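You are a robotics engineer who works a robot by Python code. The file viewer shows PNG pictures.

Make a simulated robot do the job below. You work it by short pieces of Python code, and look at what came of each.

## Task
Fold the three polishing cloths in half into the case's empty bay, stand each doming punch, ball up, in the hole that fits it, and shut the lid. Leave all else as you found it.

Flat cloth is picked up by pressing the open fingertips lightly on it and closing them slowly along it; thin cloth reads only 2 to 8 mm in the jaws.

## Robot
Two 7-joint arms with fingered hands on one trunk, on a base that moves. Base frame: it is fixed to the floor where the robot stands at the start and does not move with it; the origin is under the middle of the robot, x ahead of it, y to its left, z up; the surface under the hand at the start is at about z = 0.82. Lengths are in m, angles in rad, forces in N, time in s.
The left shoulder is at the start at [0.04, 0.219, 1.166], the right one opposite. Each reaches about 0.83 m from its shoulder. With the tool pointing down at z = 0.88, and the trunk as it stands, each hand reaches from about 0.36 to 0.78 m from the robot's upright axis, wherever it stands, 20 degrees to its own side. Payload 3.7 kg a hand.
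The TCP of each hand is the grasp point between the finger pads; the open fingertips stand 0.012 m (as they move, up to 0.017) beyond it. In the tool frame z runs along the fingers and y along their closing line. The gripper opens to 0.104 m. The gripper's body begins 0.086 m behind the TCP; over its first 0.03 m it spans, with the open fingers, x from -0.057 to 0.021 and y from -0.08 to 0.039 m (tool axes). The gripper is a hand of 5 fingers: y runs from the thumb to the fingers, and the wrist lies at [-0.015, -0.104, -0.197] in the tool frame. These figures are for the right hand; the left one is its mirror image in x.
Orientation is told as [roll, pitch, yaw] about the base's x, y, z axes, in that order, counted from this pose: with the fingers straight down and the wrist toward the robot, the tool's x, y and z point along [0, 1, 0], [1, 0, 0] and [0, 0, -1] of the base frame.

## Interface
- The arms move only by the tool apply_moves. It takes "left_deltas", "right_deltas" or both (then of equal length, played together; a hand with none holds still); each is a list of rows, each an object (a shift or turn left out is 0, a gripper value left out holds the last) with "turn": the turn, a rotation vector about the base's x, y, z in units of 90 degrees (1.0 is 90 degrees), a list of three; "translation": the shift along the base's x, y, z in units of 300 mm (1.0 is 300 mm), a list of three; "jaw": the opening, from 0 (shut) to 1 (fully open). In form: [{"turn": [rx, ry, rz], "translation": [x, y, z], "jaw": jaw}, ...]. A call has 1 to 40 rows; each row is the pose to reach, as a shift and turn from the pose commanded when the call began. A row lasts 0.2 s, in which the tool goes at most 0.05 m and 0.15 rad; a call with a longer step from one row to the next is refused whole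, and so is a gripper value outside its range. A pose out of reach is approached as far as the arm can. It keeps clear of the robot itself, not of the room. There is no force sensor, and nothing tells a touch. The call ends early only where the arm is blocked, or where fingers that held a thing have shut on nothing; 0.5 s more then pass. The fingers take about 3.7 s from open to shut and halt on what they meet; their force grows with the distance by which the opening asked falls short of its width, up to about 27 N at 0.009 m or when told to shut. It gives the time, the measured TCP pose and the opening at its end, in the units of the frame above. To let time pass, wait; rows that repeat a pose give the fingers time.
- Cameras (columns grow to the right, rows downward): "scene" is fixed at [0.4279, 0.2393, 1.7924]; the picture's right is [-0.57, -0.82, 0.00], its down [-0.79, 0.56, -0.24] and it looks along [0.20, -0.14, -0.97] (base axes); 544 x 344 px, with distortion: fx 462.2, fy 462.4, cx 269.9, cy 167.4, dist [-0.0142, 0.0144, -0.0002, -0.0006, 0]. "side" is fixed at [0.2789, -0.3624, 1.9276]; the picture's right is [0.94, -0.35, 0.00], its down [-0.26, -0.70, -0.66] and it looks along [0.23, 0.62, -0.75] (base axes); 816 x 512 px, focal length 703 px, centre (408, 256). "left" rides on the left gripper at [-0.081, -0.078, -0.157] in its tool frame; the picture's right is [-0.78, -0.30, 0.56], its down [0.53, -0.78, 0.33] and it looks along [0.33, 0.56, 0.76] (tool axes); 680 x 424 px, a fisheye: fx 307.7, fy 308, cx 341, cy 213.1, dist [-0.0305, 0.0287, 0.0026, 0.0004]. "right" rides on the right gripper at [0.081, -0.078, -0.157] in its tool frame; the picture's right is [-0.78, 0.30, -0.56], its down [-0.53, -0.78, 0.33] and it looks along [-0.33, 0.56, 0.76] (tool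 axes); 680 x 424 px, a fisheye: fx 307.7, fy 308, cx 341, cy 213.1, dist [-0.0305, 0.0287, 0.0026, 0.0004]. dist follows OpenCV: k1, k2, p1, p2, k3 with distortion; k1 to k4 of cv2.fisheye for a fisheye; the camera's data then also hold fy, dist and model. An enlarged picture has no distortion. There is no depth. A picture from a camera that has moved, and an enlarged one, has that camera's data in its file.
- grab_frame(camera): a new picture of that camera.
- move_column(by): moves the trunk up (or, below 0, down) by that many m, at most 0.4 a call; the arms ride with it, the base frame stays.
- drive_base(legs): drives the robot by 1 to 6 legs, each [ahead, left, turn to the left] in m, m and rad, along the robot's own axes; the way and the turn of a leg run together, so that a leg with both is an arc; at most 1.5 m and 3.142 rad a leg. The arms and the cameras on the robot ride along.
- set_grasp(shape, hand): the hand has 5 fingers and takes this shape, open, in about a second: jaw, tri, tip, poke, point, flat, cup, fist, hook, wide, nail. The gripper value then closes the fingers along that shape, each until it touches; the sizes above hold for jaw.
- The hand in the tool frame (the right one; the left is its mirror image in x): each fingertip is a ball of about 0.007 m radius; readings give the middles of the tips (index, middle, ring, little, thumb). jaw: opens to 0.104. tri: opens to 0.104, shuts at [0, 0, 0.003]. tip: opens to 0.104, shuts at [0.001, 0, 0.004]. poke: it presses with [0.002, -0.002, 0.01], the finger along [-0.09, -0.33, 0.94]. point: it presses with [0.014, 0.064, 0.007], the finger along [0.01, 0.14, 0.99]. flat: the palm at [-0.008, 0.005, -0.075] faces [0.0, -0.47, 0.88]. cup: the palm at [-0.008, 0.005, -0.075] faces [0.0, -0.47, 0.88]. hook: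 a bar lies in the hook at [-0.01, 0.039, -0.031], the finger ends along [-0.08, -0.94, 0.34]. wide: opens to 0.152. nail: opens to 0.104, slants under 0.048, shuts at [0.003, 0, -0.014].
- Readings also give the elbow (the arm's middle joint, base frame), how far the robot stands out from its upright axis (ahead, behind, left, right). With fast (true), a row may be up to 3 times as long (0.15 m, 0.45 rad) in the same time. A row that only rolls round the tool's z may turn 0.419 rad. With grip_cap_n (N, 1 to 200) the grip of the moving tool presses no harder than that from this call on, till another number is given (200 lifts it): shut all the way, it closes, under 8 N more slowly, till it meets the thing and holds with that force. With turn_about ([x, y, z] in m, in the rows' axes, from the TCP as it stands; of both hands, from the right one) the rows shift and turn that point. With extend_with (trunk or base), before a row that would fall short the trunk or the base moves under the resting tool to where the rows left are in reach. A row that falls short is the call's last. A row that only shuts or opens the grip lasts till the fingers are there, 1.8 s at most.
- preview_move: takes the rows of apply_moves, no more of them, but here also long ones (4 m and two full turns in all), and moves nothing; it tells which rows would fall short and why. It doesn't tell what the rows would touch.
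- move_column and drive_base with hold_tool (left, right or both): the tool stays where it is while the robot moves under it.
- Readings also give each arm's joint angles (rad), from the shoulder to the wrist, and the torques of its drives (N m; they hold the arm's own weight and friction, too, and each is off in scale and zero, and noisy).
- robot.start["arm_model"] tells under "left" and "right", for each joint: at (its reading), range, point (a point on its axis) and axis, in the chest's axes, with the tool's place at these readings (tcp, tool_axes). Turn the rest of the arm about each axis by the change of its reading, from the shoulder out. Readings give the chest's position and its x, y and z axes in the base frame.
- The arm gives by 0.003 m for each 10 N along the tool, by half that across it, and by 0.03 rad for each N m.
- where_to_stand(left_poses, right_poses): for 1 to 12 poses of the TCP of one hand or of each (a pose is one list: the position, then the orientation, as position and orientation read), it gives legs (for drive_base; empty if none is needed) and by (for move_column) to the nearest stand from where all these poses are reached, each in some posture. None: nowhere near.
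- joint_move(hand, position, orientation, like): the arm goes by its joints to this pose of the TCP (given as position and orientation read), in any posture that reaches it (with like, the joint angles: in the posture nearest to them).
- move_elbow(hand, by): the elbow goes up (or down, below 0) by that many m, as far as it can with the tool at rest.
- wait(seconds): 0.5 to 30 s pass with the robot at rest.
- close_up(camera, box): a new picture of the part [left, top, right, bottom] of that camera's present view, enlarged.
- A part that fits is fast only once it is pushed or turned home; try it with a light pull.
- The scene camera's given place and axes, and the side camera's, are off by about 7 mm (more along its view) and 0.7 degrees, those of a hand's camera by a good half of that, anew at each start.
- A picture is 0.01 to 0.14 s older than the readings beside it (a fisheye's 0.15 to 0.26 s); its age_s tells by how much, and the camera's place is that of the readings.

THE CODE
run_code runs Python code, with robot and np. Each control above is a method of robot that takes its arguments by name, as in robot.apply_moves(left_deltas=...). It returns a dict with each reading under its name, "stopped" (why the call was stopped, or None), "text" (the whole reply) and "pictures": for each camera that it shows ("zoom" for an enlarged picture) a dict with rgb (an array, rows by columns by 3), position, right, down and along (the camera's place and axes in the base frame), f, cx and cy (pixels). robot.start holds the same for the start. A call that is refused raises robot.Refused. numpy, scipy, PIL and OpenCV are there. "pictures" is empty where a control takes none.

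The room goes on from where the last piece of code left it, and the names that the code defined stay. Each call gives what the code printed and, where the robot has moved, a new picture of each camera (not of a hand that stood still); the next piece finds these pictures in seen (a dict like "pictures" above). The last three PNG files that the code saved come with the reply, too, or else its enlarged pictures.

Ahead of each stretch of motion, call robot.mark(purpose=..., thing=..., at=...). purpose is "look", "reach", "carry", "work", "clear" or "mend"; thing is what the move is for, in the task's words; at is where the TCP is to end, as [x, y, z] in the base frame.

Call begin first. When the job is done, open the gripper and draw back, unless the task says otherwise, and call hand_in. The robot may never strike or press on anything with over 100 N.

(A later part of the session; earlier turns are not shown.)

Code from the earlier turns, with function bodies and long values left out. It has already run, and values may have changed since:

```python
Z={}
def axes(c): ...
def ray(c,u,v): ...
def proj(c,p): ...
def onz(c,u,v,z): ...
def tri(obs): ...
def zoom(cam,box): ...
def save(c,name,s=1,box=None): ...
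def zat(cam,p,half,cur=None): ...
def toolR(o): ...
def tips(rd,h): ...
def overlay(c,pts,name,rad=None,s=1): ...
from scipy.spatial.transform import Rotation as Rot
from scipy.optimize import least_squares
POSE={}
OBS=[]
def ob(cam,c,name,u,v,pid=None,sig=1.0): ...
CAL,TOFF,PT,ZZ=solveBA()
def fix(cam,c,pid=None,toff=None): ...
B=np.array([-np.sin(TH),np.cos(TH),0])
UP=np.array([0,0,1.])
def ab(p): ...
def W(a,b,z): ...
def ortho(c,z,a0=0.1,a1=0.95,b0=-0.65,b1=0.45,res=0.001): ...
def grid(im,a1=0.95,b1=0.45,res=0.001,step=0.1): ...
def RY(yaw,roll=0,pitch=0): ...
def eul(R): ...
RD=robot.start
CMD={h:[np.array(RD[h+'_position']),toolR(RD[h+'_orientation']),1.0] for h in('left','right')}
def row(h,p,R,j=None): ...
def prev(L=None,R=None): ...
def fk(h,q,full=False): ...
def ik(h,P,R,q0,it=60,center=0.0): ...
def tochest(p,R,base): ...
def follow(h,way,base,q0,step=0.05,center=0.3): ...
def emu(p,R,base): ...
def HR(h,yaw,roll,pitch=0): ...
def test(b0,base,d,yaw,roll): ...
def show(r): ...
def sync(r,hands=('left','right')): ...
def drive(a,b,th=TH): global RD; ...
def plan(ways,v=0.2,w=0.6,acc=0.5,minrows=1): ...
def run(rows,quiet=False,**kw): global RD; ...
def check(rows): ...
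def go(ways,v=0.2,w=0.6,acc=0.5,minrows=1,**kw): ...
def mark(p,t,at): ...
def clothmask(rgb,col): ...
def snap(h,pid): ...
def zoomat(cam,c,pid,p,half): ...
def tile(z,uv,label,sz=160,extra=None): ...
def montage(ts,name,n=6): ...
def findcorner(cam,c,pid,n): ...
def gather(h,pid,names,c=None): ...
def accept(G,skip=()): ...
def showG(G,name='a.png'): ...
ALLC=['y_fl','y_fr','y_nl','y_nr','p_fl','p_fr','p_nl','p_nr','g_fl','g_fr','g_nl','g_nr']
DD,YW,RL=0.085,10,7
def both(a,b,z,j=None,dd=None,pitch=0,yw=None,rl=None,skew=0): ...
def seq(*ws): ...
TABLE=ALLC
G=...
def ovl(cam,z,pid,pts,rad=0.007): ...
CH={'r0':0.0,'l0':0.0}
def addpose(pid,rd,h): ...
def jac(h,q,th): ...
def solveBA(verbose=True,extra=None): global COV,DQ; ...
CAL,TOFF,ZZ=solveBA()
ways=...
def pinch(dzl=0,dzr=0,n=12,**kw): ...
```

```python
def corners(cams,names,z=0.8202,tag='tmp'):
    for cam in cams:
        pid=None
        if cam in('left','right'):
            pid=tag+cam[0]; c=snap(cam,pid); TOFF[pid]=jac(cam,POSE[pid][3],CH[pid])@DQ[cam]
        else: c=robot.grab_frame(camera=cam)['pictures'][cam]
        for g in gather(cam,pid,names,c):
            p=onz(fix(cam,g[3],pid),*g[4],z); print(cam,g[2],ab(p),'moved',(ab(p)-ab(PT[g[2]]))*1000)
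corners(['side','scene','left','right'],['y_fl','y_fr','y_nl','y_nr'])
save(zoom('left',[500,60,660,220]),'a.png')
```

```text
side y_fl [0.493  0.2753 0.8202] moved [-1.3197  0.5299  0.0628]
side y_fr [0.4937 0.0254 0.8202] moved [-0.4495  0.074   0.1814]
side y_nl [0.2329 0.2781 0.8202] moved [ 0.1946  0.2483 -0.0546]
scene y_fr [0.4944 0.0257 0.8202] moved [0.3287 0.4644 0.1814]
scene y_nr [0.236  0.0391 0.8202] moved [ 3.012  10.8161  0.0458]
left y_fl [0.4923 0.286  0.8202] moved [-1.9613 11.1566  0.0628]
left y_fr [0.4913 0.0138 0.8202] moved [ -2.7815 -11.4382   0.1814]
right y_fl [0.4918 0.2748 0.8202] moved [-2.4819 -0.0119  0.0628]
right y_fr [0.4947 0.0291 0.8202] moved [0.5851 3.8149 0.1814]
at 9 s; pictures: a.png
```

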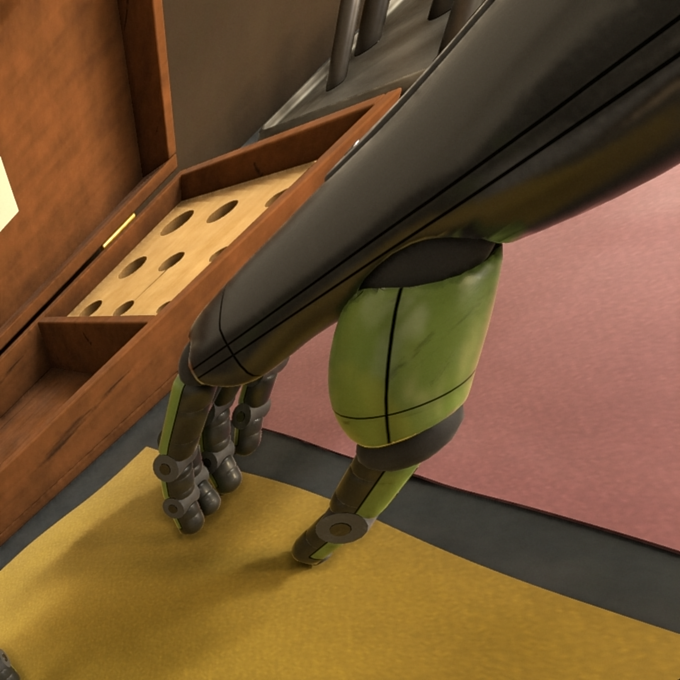

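```python
def run(rows,quiet=False,**kw):
    global RD
    n=len(next(iter(rows.values())))
    for i in range(0,n,40):
        k={h+'_deltas':[row(h,*x) for x in rows[h][i:i+40]] for h in rows}
        RD=robot.apply_moves(**k,**kw)
        for h in rows:
            x=rows[h][i:i+40][-1]; CMD[h]=[np.array(x[0]),x[1],x[2] if x[2] is not None else CMD[h][2]]
        if RD['stopped']:
            print('STOPPED',RD['stopped']); show(RD); sync(RD,list(rows))
            for h in rows: CMD[h][2]=RD[h+'_opening']/0.104
            return RD
    if not quiet: show(RD)
    return RD
sync(RD); CMD['left'][2]=CMD['right'][2]=0.45
rows={}
for h,dz in(('left',-0.004),('right',-0.004)):
    p,R,j=CMD[h]; R=HR(h,YW,RL); rows[h]=[(p+UP*dz,R,None),(p+UP*dz,R,None),(p+UP*dz,R,0.22)]
run(rows)
print(RD['left_fingertips'],RD['right_fingertips'])
zoom('right',[20,20,250,200]); zoom('left',[420,20,650,200]); zoom('side',[170,320,410,512]);
```

```text
STOPPED stopped in row 3 (left hand): the held thing left the tool; the commanded pose is now the measured one
t=11.4 stop=stopped in row 3 (left hand): the held thing left the tool; the commanded pose is now the measured one base=[-0.0485, 0.0366, 0.308] chest=[-0.0486, 0.0365, 1.1661]
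 left: ab=[0.367  0.2333 0.829 ] d=[ 0.8569 -0.2751  3.9   ] dR=[ 0.38 -0.58 -0.12] open=0.024 q=[0.361, 0.944, -0.721, 2.243, 0.546, -1.194, 0.864] tq=[6.98, 5.37, 5.34, 1.64, -0.33, 0.35, -0.03]
 right: ab=[0.367  0.0636 0.8328] d=[-1.2378  0.3974  3.3   ] dR=[ 0.02 -0.31  0.27] open=0.0224 q=[1.295, 0.421, -1.787, 2.065, -2.623, 1.318, -1.435] tq=[13.96, 1.89, 5.13, 2.17, -0.59, -0.26, 0.01]
[[-0.006, 0.019, 0.004], [0.0103, 0.0172, 0.004], [0.0273, 0.0191, 0.0002], [0.0429, 0.021, -0.0117], [0.0004, -0.02, 0.0023]] [[0.0055, 0.0197, 0.0039], [-0.0117, 0.0165, 0.0032], [-0.0272, 0.018, 0.0002], [-0.0425, 0.0209, -0.012], [-0.0004, -0.0193, 0.0024]]
at 12 s; pictures: scene, right, left, side, 111_zoom.png, 112_zoom.png, 113_zoom.png
```

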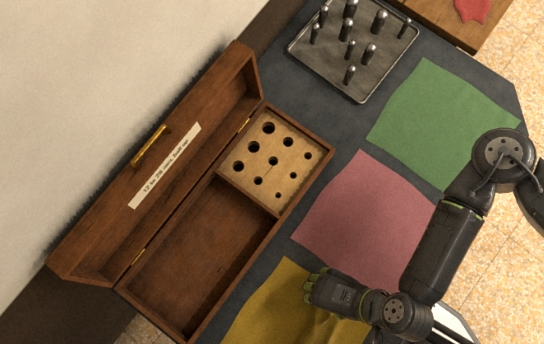

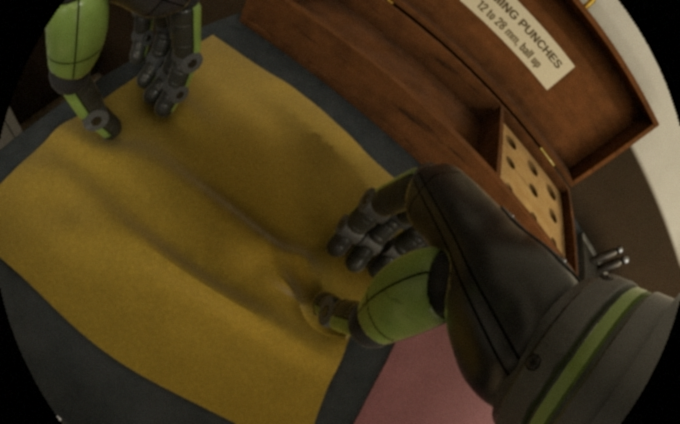

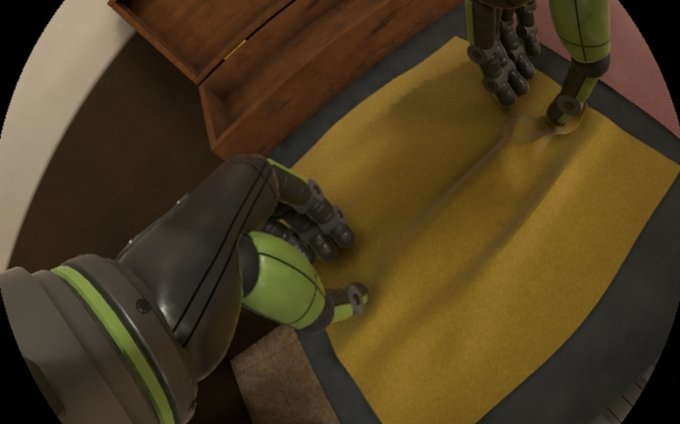

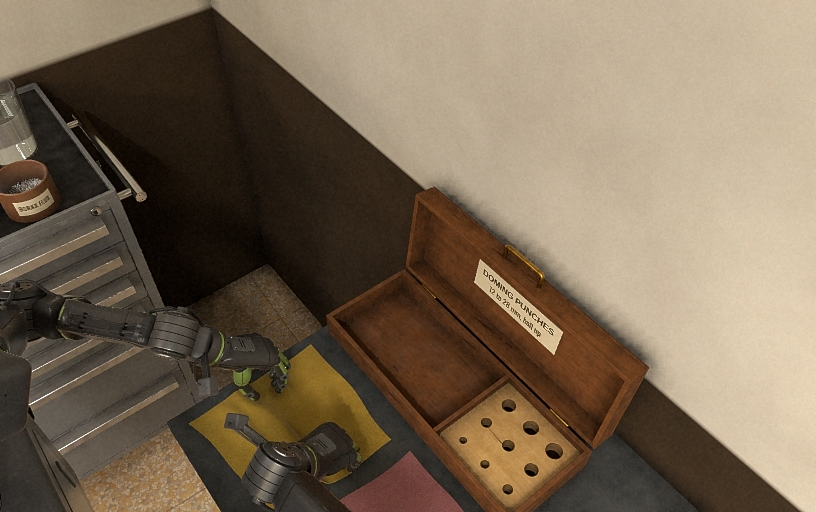

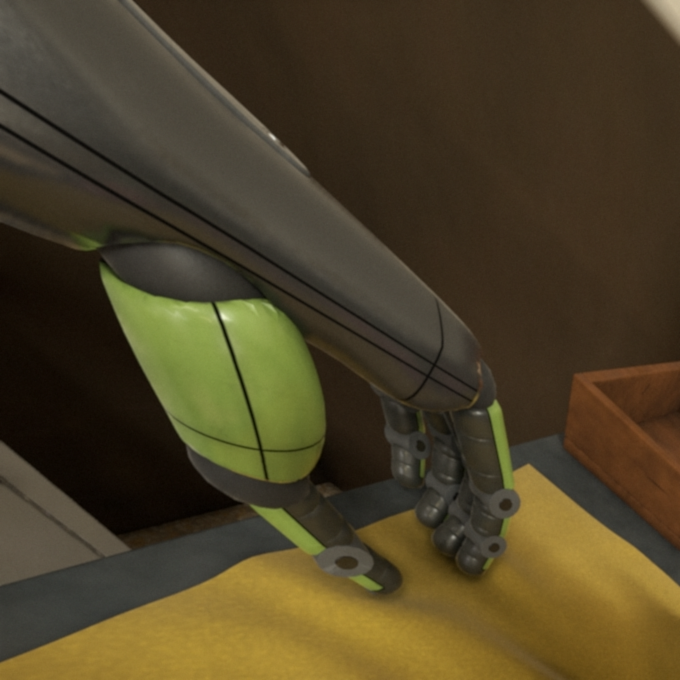

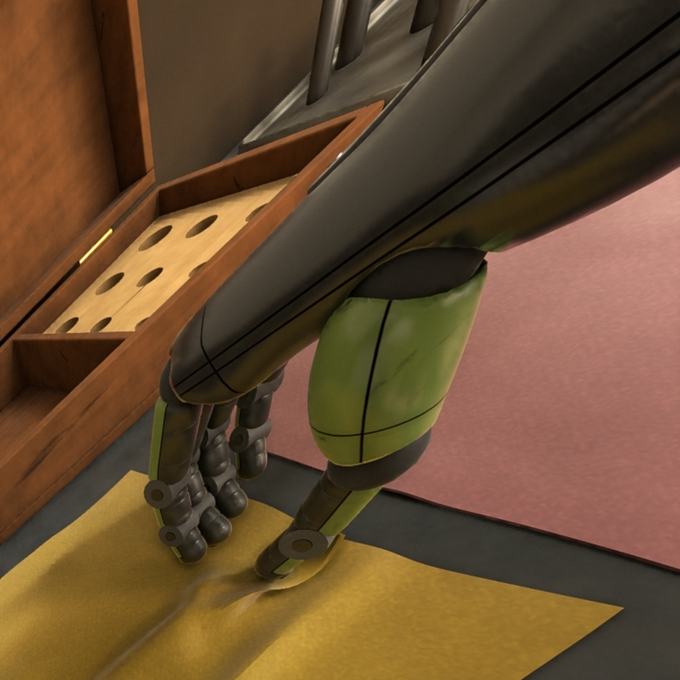

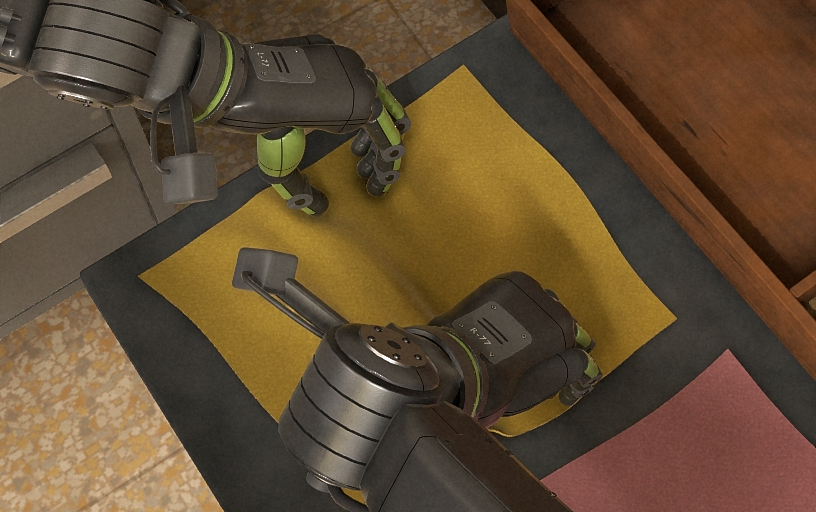

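```python
rows={}
for h,dz,pt in(('left',-0.0045,-3.5),('right',-0.004,-1.5)):
    p,R,j=CMD[h]; R=HR(h,YW,RL,pt); rows[h]=[(p+UP*dz,R,None),(p+UP*dz,R,None),(p+UP*dz,R,0.0)]
run(rows)
print(RD['left_fingertips'],RD['right_fingertips'])
zoom('right',[20,20,250,200]); zoom('left',[420,20,650,200]); zoom('side',[170,320,410,512]);
```

```text
STOPPED stopped in row 3 (right hand): the held thing left the tool; the commanded pose is now the measured one
t=14.7 stop=stopped in row 3 (right hand): the held thing left the tool; the commanded pose is now the measured one base=[-0.0483, 0.0366, 0.306] chest=[-0.0481, 0.037, 1.166]
 left: ab=[0.3675 0.2332 0.8294] d=[ 0.5066 -0.0576  4.9   ] dR=[-0.06  0.52 -0.18] open=0.022 q=[0.326, 0.958, -0.71, 2.26, 0.501, -1.148, 0.881] tq=[6.36, 5.61, 5.82, 1.86, -0.64, 0.69, 0.02]
 right: ab=[0.37   0.0651 0.8323] d=[2.9882 1.4562 3.5   ] dR=[ 0.12 -0.25 -0.01] open=0.0 q=[1.286, 0.417, -1.794, 2.068, -2.665, 1.326, -1.417] tq=[13.1, 1.95, 4.61, 1.78, -0.68, -0.18, -0.05]
[[-0.006, 0.019, 0.004], [0.0116, 0.0186, 0.0039], [0.0273, 0.0191, 0.0002], [0.0429, 0.021, -0.0117], [-0.0006, -0.0168, 0.003]] [[0.0059, 0.0019, 0.0037], [-0.011, 0.0079, 0.0036], [-0.0267, 0.0038, -0.0005], [-0.0427, 0.0013, -0.0117], [-0.0034, 0.0008, 0.0009]]
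at 15 s; pictures: scene, right, side, 116_zoom.png, 117_zoom.png, 118_zoom.png
```

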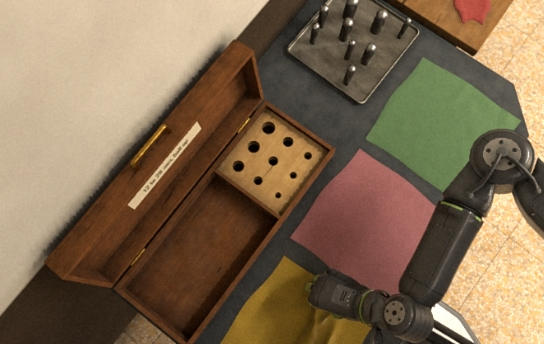

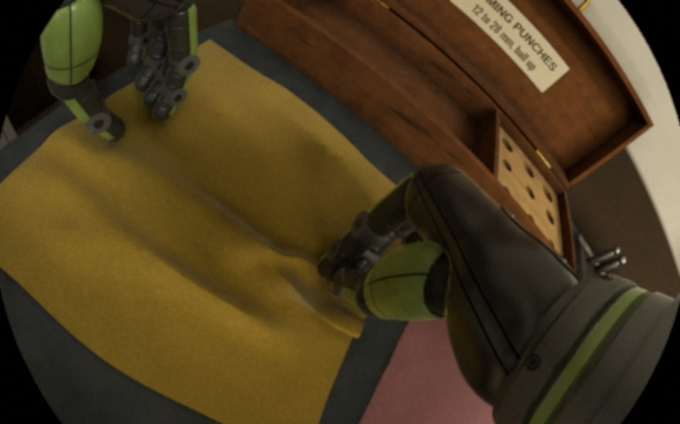

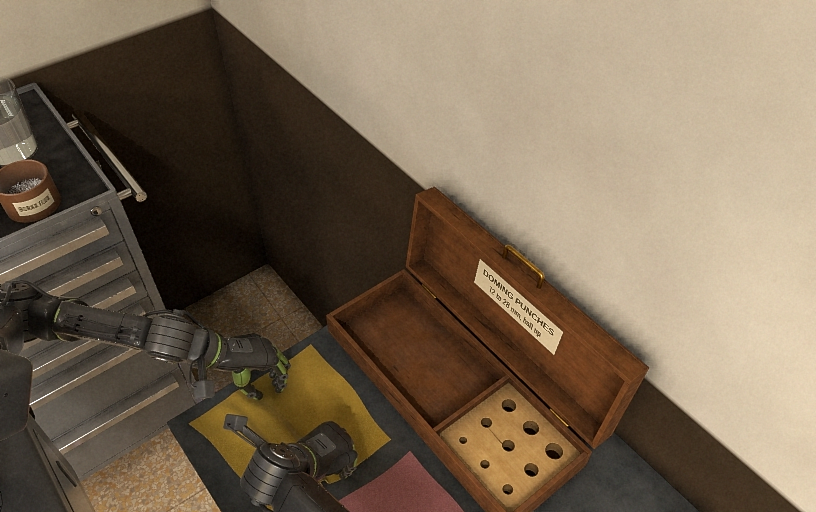

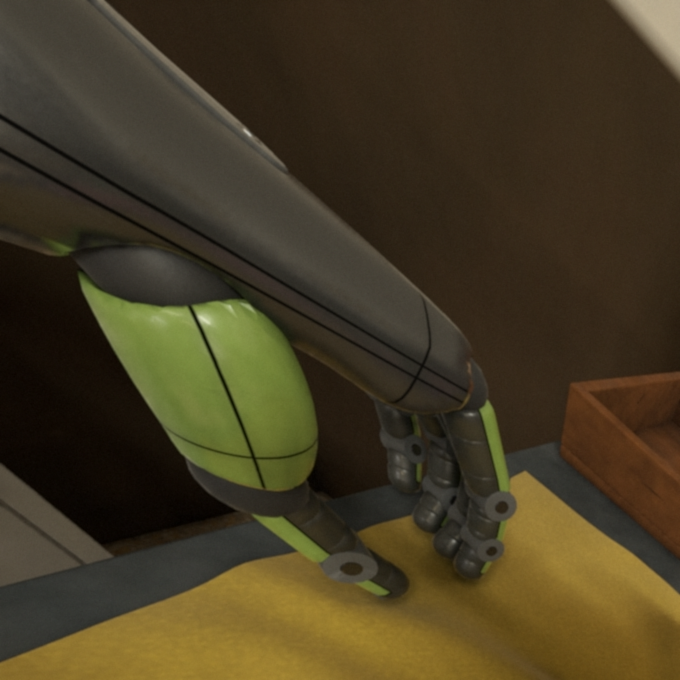

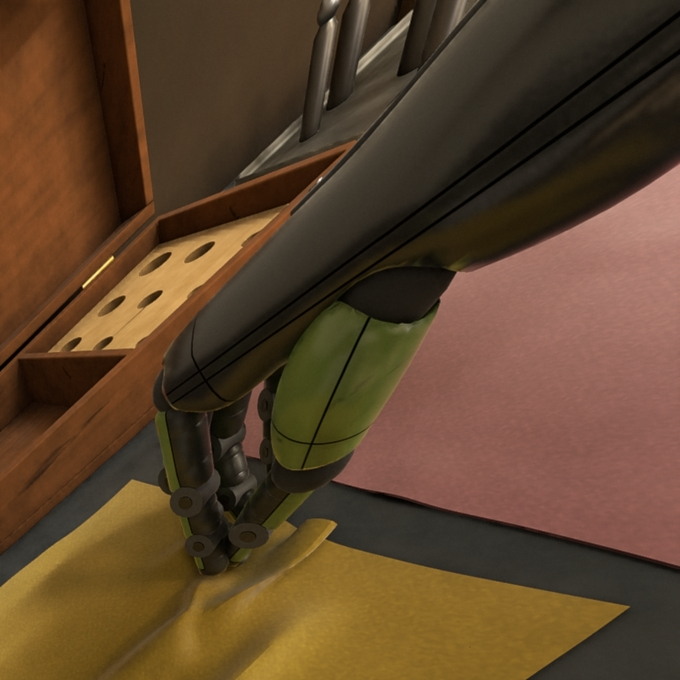

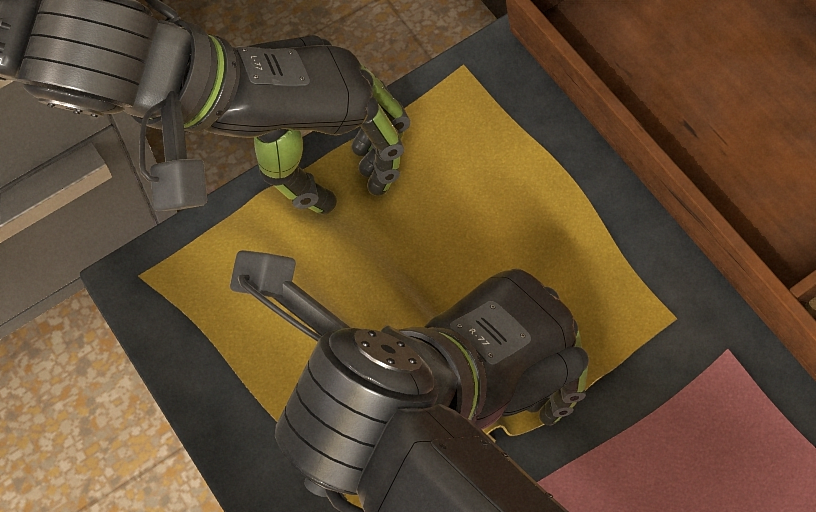

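```python
a=zoom('right',[80,60,200,170]); b=zoom('left',[480,60,600,170]); c=zoom('left',[290,200,400,330]); d_=zoom('right',[280,210,400,350])
save(np.hstack([a['rgb'],b['rgb']]),'a.png'); save(np.hstack([c['rgb'],d_['rgb']]),'b.png')
cl=snap('left','tl'); TOFF['tl']=jac('left',POSE['tl'][3],CH['tl'])@DQ['left']
cr=snap('right','tr'); TOFF['tr']=jac('right',POSE['tr'][3],CH['tr'])@DQ['right']
k=dict(a0=0.2,a1=0.52,b0=-0.02,b1=0.3,res=0.0005)
save(np.hstack([grid(ortho(fix(h,c_,p),0.8202,**k),0.52,0.3,0.0005,0.05) for h,c_,p in(('left',cl,'tl'),('right',cr,'tr'))]),'c.png')
```

```text
at 15 s; pictures: a.png, b.png, c.png
```

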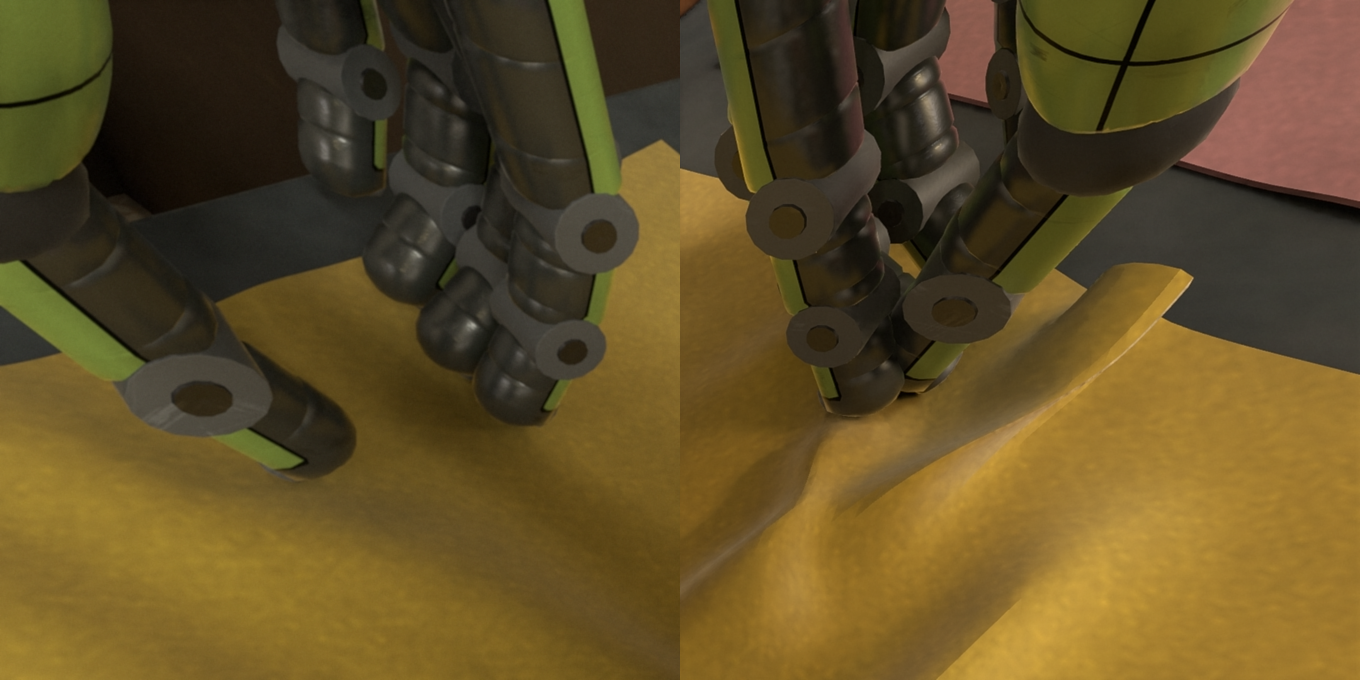

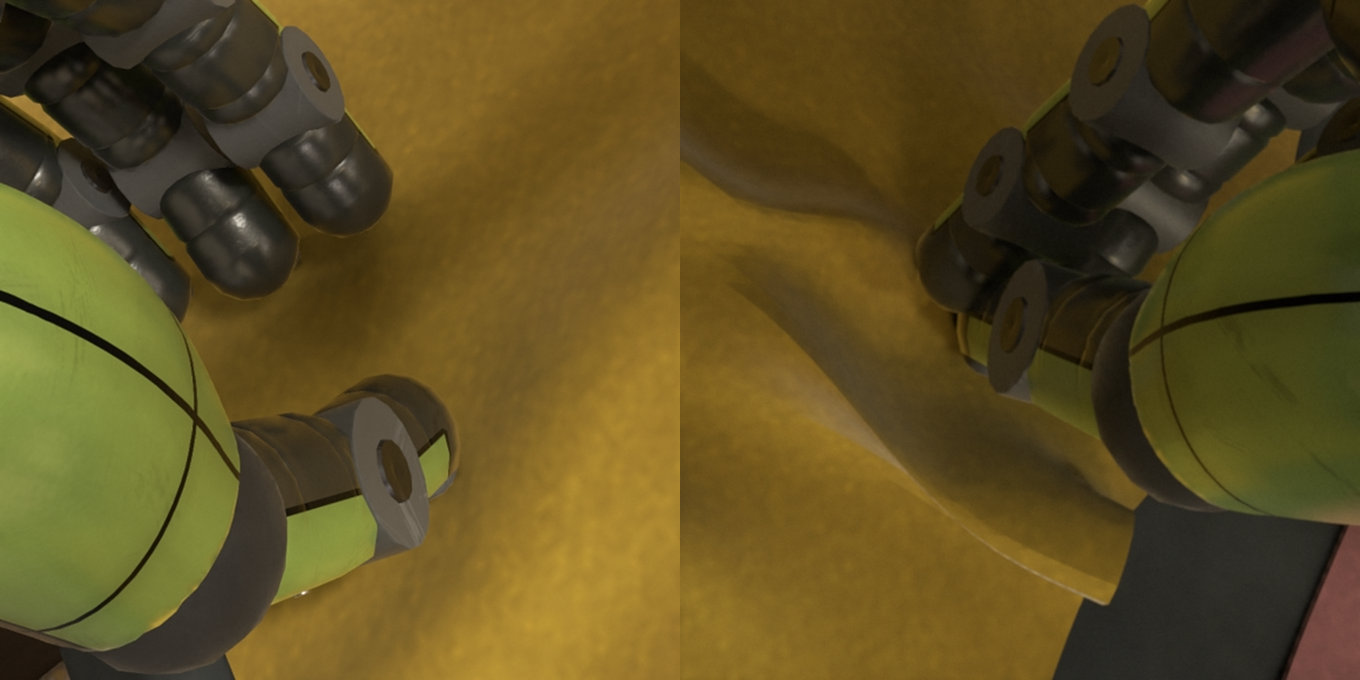

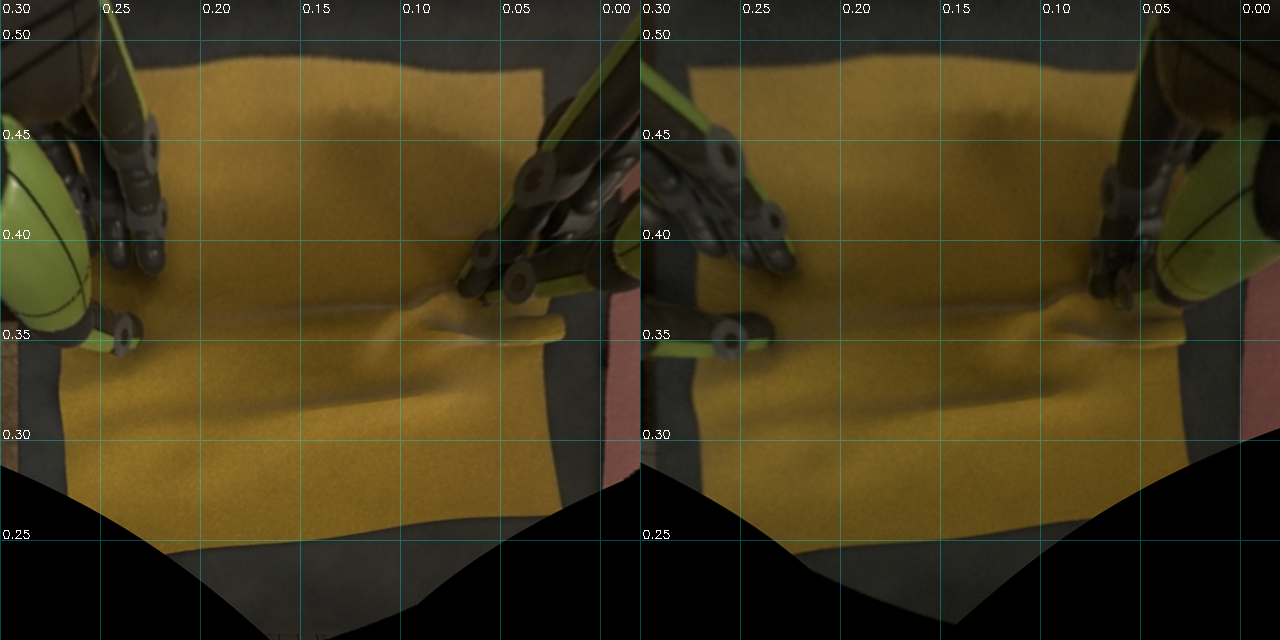

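```python
mark('mend','yellow polishing cloth',W(0.369,0.149,0.852))
YW,RL=11,4
CMD['left'][2]=0.21; CMD['right'][2]=0.0
ways={'left':[(CMD['left'][0]+UP*0.012,None,0.28),(W(0.365,0.149+0.092,0.848),HR('left',YW,RL),0.85)],
      'right':[(CMD['right'][0]+UP*0.016,None,0.12),(W(0.373,0.149-0.092,0.852),HR('right',YW,RL),0.85)]}
go(ways,v=0.05)
print(RD['left_fingertips'],RD['right_fingertips'])
def views(z=0.8202,a0=0.2,a1=0.52,b0=-0.02,b1=0.3,name='c.png',cams=('left','right'),res=0.0005):
    ims=[]
    for h in cams:
        pid=None
        if h in('left','right'):
            pid='t'+h[0]; c=snap(h,pid); TOFF[pid]=jac(h,POSE[pid][3],CH[pid])@DQ[h]
        else: c=robot.grab_frame(camera=h)['pictures'][h]
        ims.append(grid(ortho(fix(h,c,pid),z,a0,a1,b0,b1,res),a1,b1,res,0.05))
    save(np.hstack(ims),name)
views()
```

```text
t=18.5 stop=None base=[-0.0484, 0.0366, 0.308] chest=[-0.0474, 0.0371, 1.1662]
 left: ab=[0.3657 0.241  0.8473] d=[ 0.6933  0.0484 -0.7   ] dR=[-0.05 -0.12  0.02] open=0.088 q=[0.407, 0.962, -0.71, 2.285, 0.585, -1.272, 0.841] tq=[8.04, 4.78, 6.31, 1.94, -0.6, 0.62, 0.02]
 right: ab=[0.3735 0.0569 0.8509] d=[ 0.4587 -0.1428 -1.1   ] dR=[0.21 0.24 0.02] open=0.0896 q=[1.349, 0.421, -1.77, 2.077, -2.548, 1.356, -1.484] tq=[15.0, 1.36, 5.99, 2.55, -1.21, -0.2, 0.08]
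[[-0.0059, 0.0507, 0.004], [0.0112, 0.051, 0.0037], [0.0282, 0.051, 0.0011], [0.0432, 0.0526, -0.0165], [0.0003, -0.0519, 0.0029]] [[0.0054, 0.0506, 0.0038], [-0.0109, 0.0514, 0.0045], [-0.0265, 0.0502, 0.0006], [-0.0435, 0.0516, -0.0163], [-0.0001, -0.0534, 0.0033]]
at 19 s; pictures: scene, right, left, side, c.png
```

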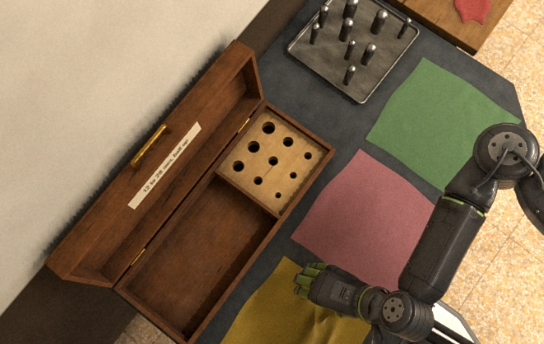

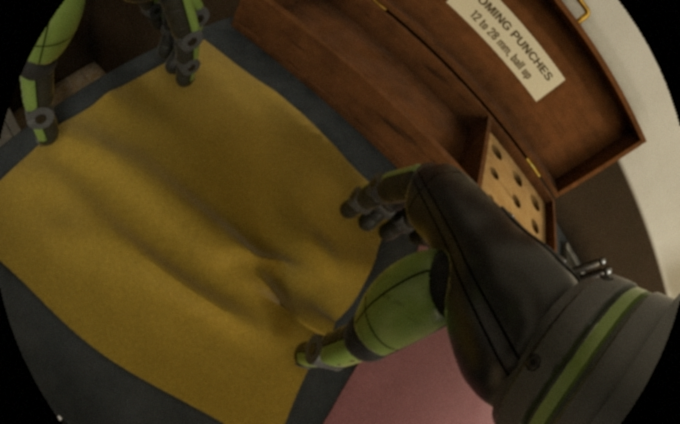

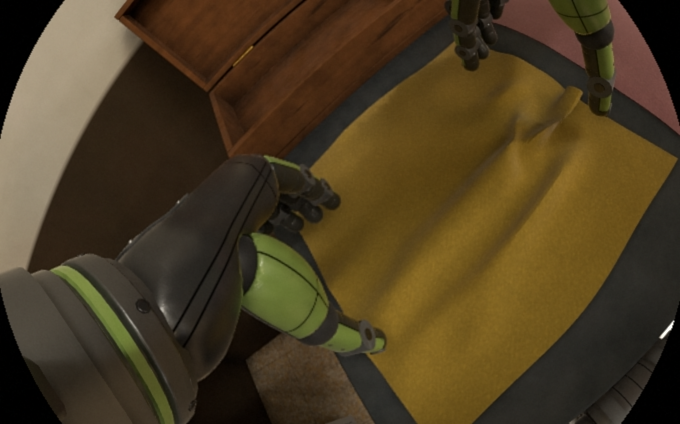

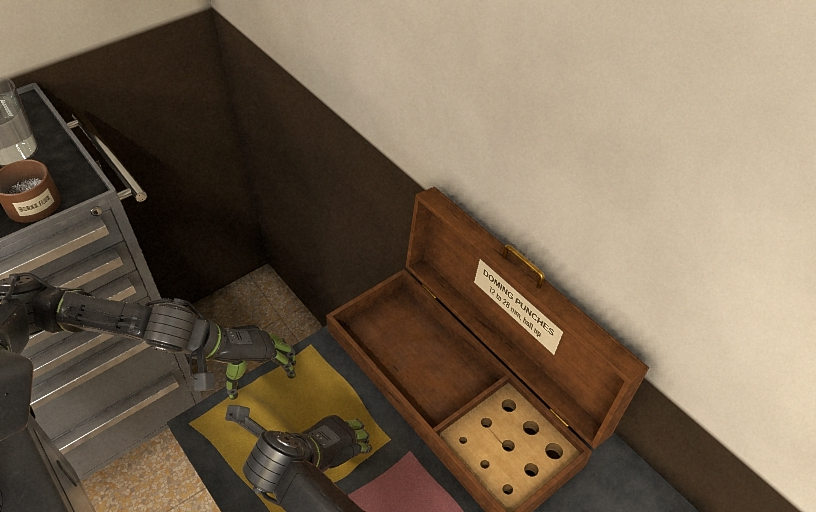

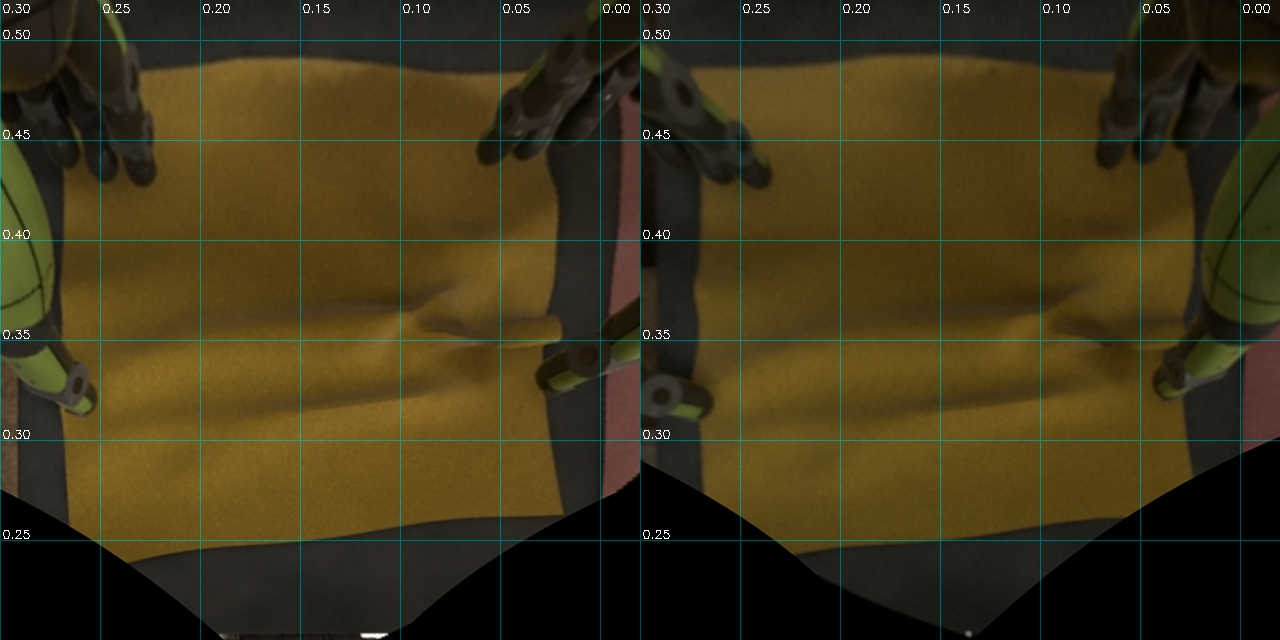

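```python
mark('mend','yellow polishing cloth',W(0.369,0.149,0.829))
ZC={'left':0.8272,'right':0.8310}
P1={'left':W(0.365,0.149+0.091,ZC['left']),'right':W(0.373,0.149-0.091,ZC['right'])}
go({h:[(P1[h],HR(h,YW,RL),0.85)] for h in P1},v=0.04)
print(RD['left_fingertips'],RD['right_fingertips'])
def close_to(P,j1,step=0.035,inw=0.0,j0=None,hands=('left','right'),pt={'left':0,'right':0}):
    j0=j0 if j0 is not None else max(CMD[h][2] for h in hands); n=max(1,int(round((j0-j1)/step))); rows={}
    for h in hands:
        s=1 if h=='left' else -1
        rows[h]=[(P[h]-s*B*inw*(i+1)/n,HR(h,YW,RL,pt[h]),j0+(j1-j0)*(i+1)/n) for i in range(n)]
    return run(rows)
close_to(P1,0.5,inw=0.003)
print(RD['left_fingertips'],RD['right_fingertips'])
zoom('right',[20,20,250,200]); zoom('left',[420,20,650,200]); views()
```

```text
t=20.2 stop=None base=[-0.0484, 0.0366, 0.308] chest=[-0.0485, 0.0368, 1.1663]
 left: ab=[0.3653 0.2404 0.8286] d=[0.2889 0.443  1.4   ] dR=[ 0.13 -0.22  0.08] open=0.088 q=[0.37, 0.946, -0.731, 2.253, 0.531, -1.229, 0.841] tq=[6.74, 4.11, 4.82, 1.94, -0.29, 0.57, 0.07]
 right: ab=[0.3726 0.0582 0.8325] d=[-0.3782  0.1762  1.5   ] dR=[ 0.35 -0.26 -0.09] open=0.0888 q=[1.311, 0.41, -1.798, 2.049, -2.609, 1.335, -1.468] tq=[12.9, 2.02, 4.42, 1.92, -0.23, -0.31, 0.01]
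[[-0.0059, 0.0507, 0.004], [0.0112, 0.051, 0.0037], [0.0282, 0.051, 0.0011], [0.0432, 0.0526, -0.0165], [0.0013, -0.0523, 0.0032]] [[0.0054, 0.0506, 0.0038], [-0.0109, 0.0514, 0.0045], [-0.0265, 0.0502, 0.0006], [-0.0424, 0.0513, -0.0162], [-0.0001, -0.0534, 0.0033]]
t=27.3 stop=None base=[-0.0484, 0.0366, 0.308] chest=[-0.048, 0.0365, 1.1662]
 left: ab=[0.3658 0.2368 0.8288] d=[ 0.8035 -0.1881  1.6   ] dR=[ 0.   -0.12  0.02] open=0.0528 q=[0.375, 0.937, -0.735, 2.253, 0.529, -1.239, 0.841] tq=[5.69, 4.71, 3.93, 1.42, -0.18, 0.05, -0.1]
 right: ab=[0.375  0.06   0.8327] d=[ 2.0047 -0.9632  1.7   ] dR=[ 0.2  -0.35 -0.27] open=0.0524 q=[1.314, 0.4, -1.794, 2.039, -2.602, 1.342, -1.47] tq=[11.93, 0.59, 3.42, 2.92, 0.15, -0.42, -0.02]
[[-0.0056, 0.0327, 0.0029], [0.0119, 0.032, 0.0041], [0.0283, 0.0328, 0.0005], [0.0418, 0.0349, -0.0128], [0.0003, -0.0343, 0.0025]] [[0.0064, 0.0328, 0.0031], [-0.0104, 0.0327, 0.0048], [-0.0262, 0.034, 0.0014], [-0.0431, 0.0351, -0.012], [0.0003, -0.0338, 0.0032]]
at 28 s; pictures: scene, right, left, side, c.png
```

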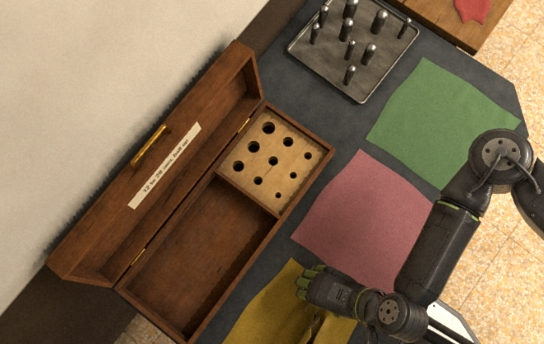

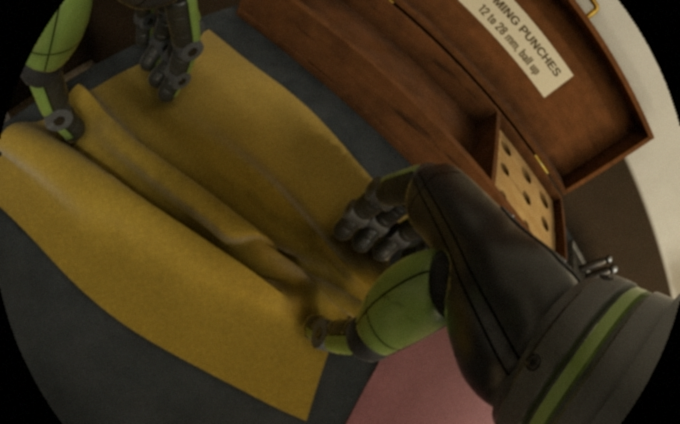

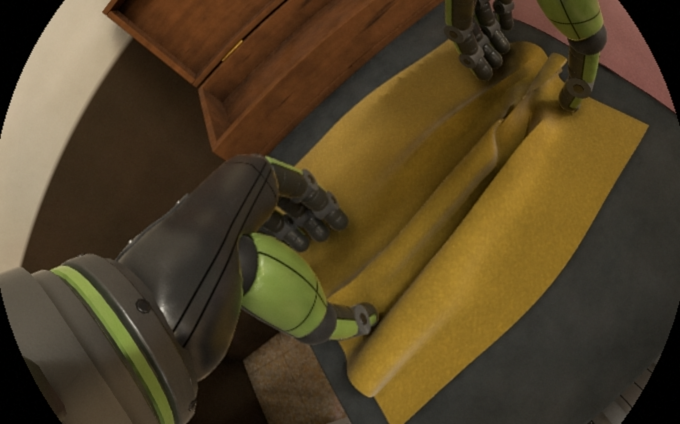

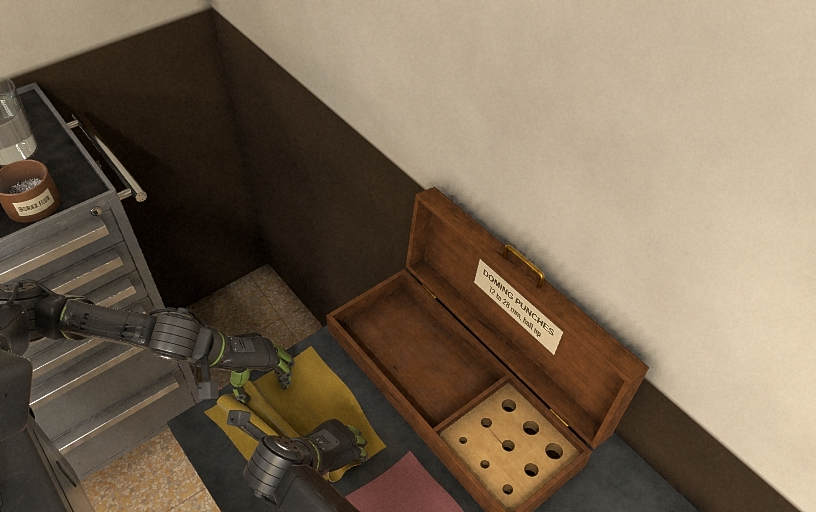

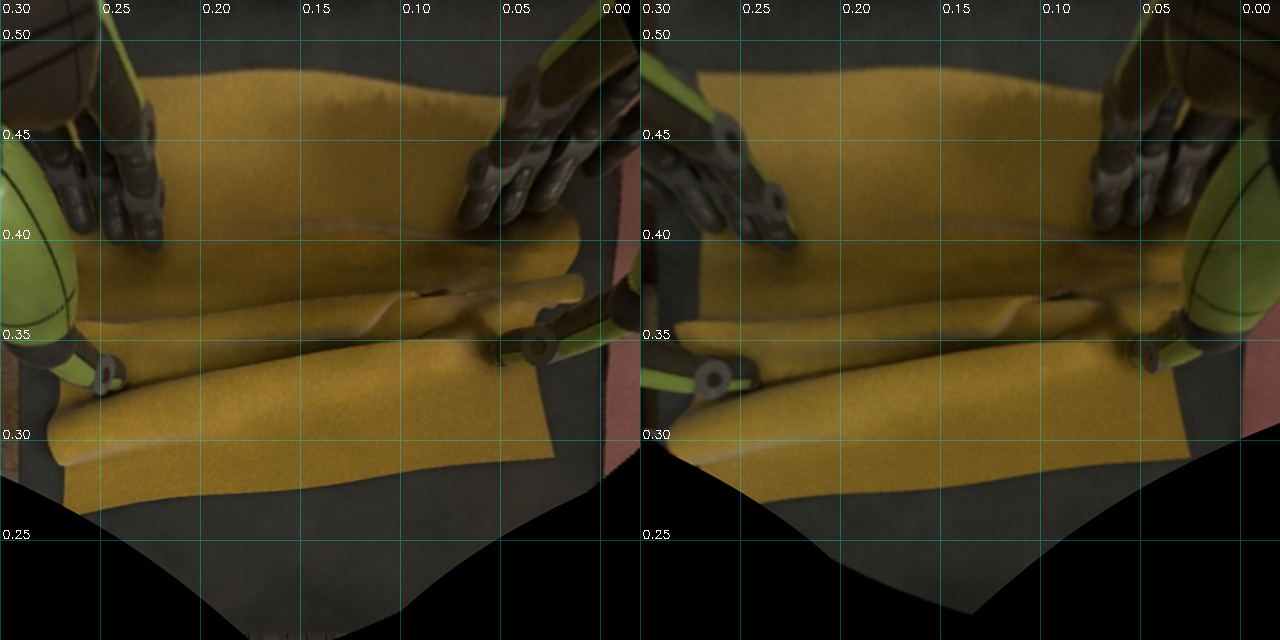

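```python
mark('mend','yellow polishing cloth',CMD['right'][0])
rows={'left':[(CMD['left'][0],HR('left',YW,RL,1.0),1.0)],'right':[(CMD['right'][0],HR('right',YW,RL,0.3),1.0)]}
run(rows)
print(RD['left_fingertips'],RD['right_fingertips'])
zoom('right',[20,20,250,200]); zoom('left',[420,20,650,200]); views()
```

```text
t=28.3 stop=None base=[-0.0485, 0.0366, 0.308] chest=[-0.0483, 0.0369, 1.1661]
 left: ab=[0.3648 0.2374 0.8266] d=[-0.1521  0.4338 -0.6   ] dR=[-0.07 -0.5   0.02] open=0.0968 q=[0.379, 0.934, -0.737, 2.246, 0.538, -1.243, 0.838] tq=[8.17, 4.5, 6.09, 1.73, -0.54, 0.52, -0.07]
 right: ab=[0.3728 0.0608 0.8297] d=[-0.1546 -0.1649 -1.3   ] dR=[ 0.14 -0.   -0.21] open=0.0968 q=[1.309, 0.4, -1.796, 2.035, -2.595, 1.335, -1.47] tq=[14.83, 2.52, 5.7, 1.77, -0.95, -0.27, -0.03]
[[-0.0055, 0.0575, 0.0036], [0.01, 0.0731, 0.0001], [0.0281, 0.057, 0.0009], [0.0436, 0.0556, -0.0197], [0.0002, -0.0607, 0.0014]] [[0.0062, 0.0574, 0.003], [-0.01, 0.0719, 0.0002], [-0.027, 0.0584, 0.0003], [-0.0416, 0.0537, -0.0188], [0.0001, -0.0663, -0.0016]]
at 30 s; pictures: scene, right, left, side, c.png
```

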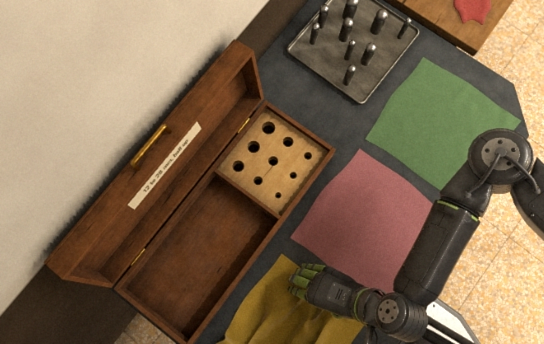

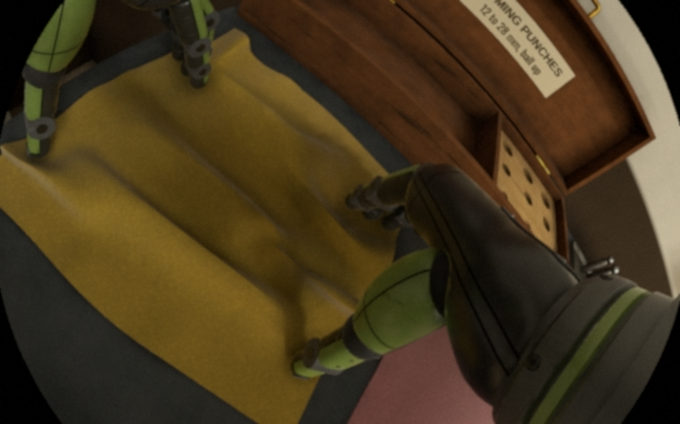

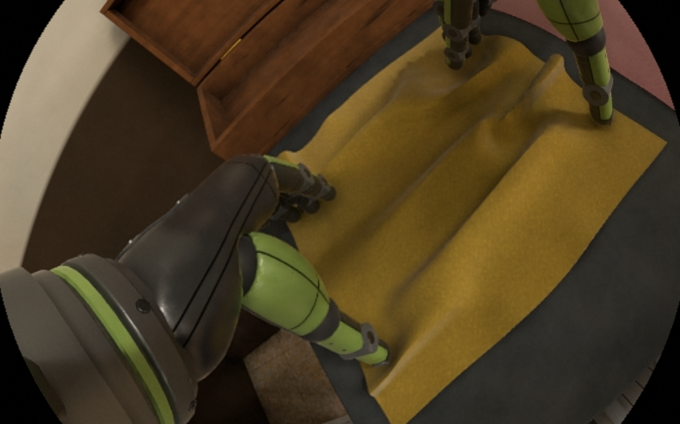

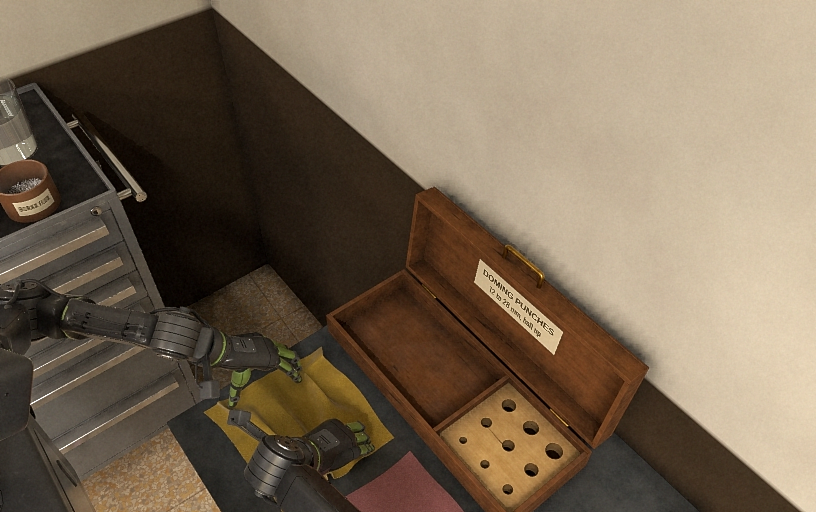

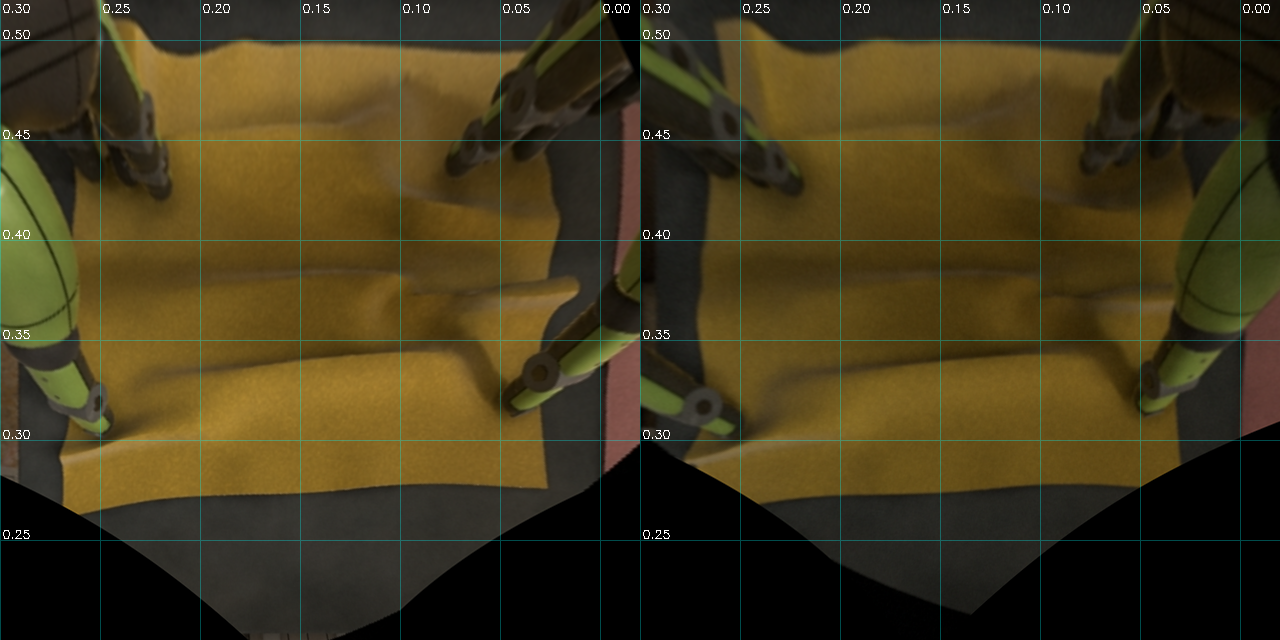

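```python
r=robot.grab_frame(camera='side'); print(r['text'])
zoom('left',[440,10,660,170]); zoom('side',[170,320,410,512]);
```

```text
taken
at 30 s; pictures: 146_zoom.png, 147_zoom.png
```

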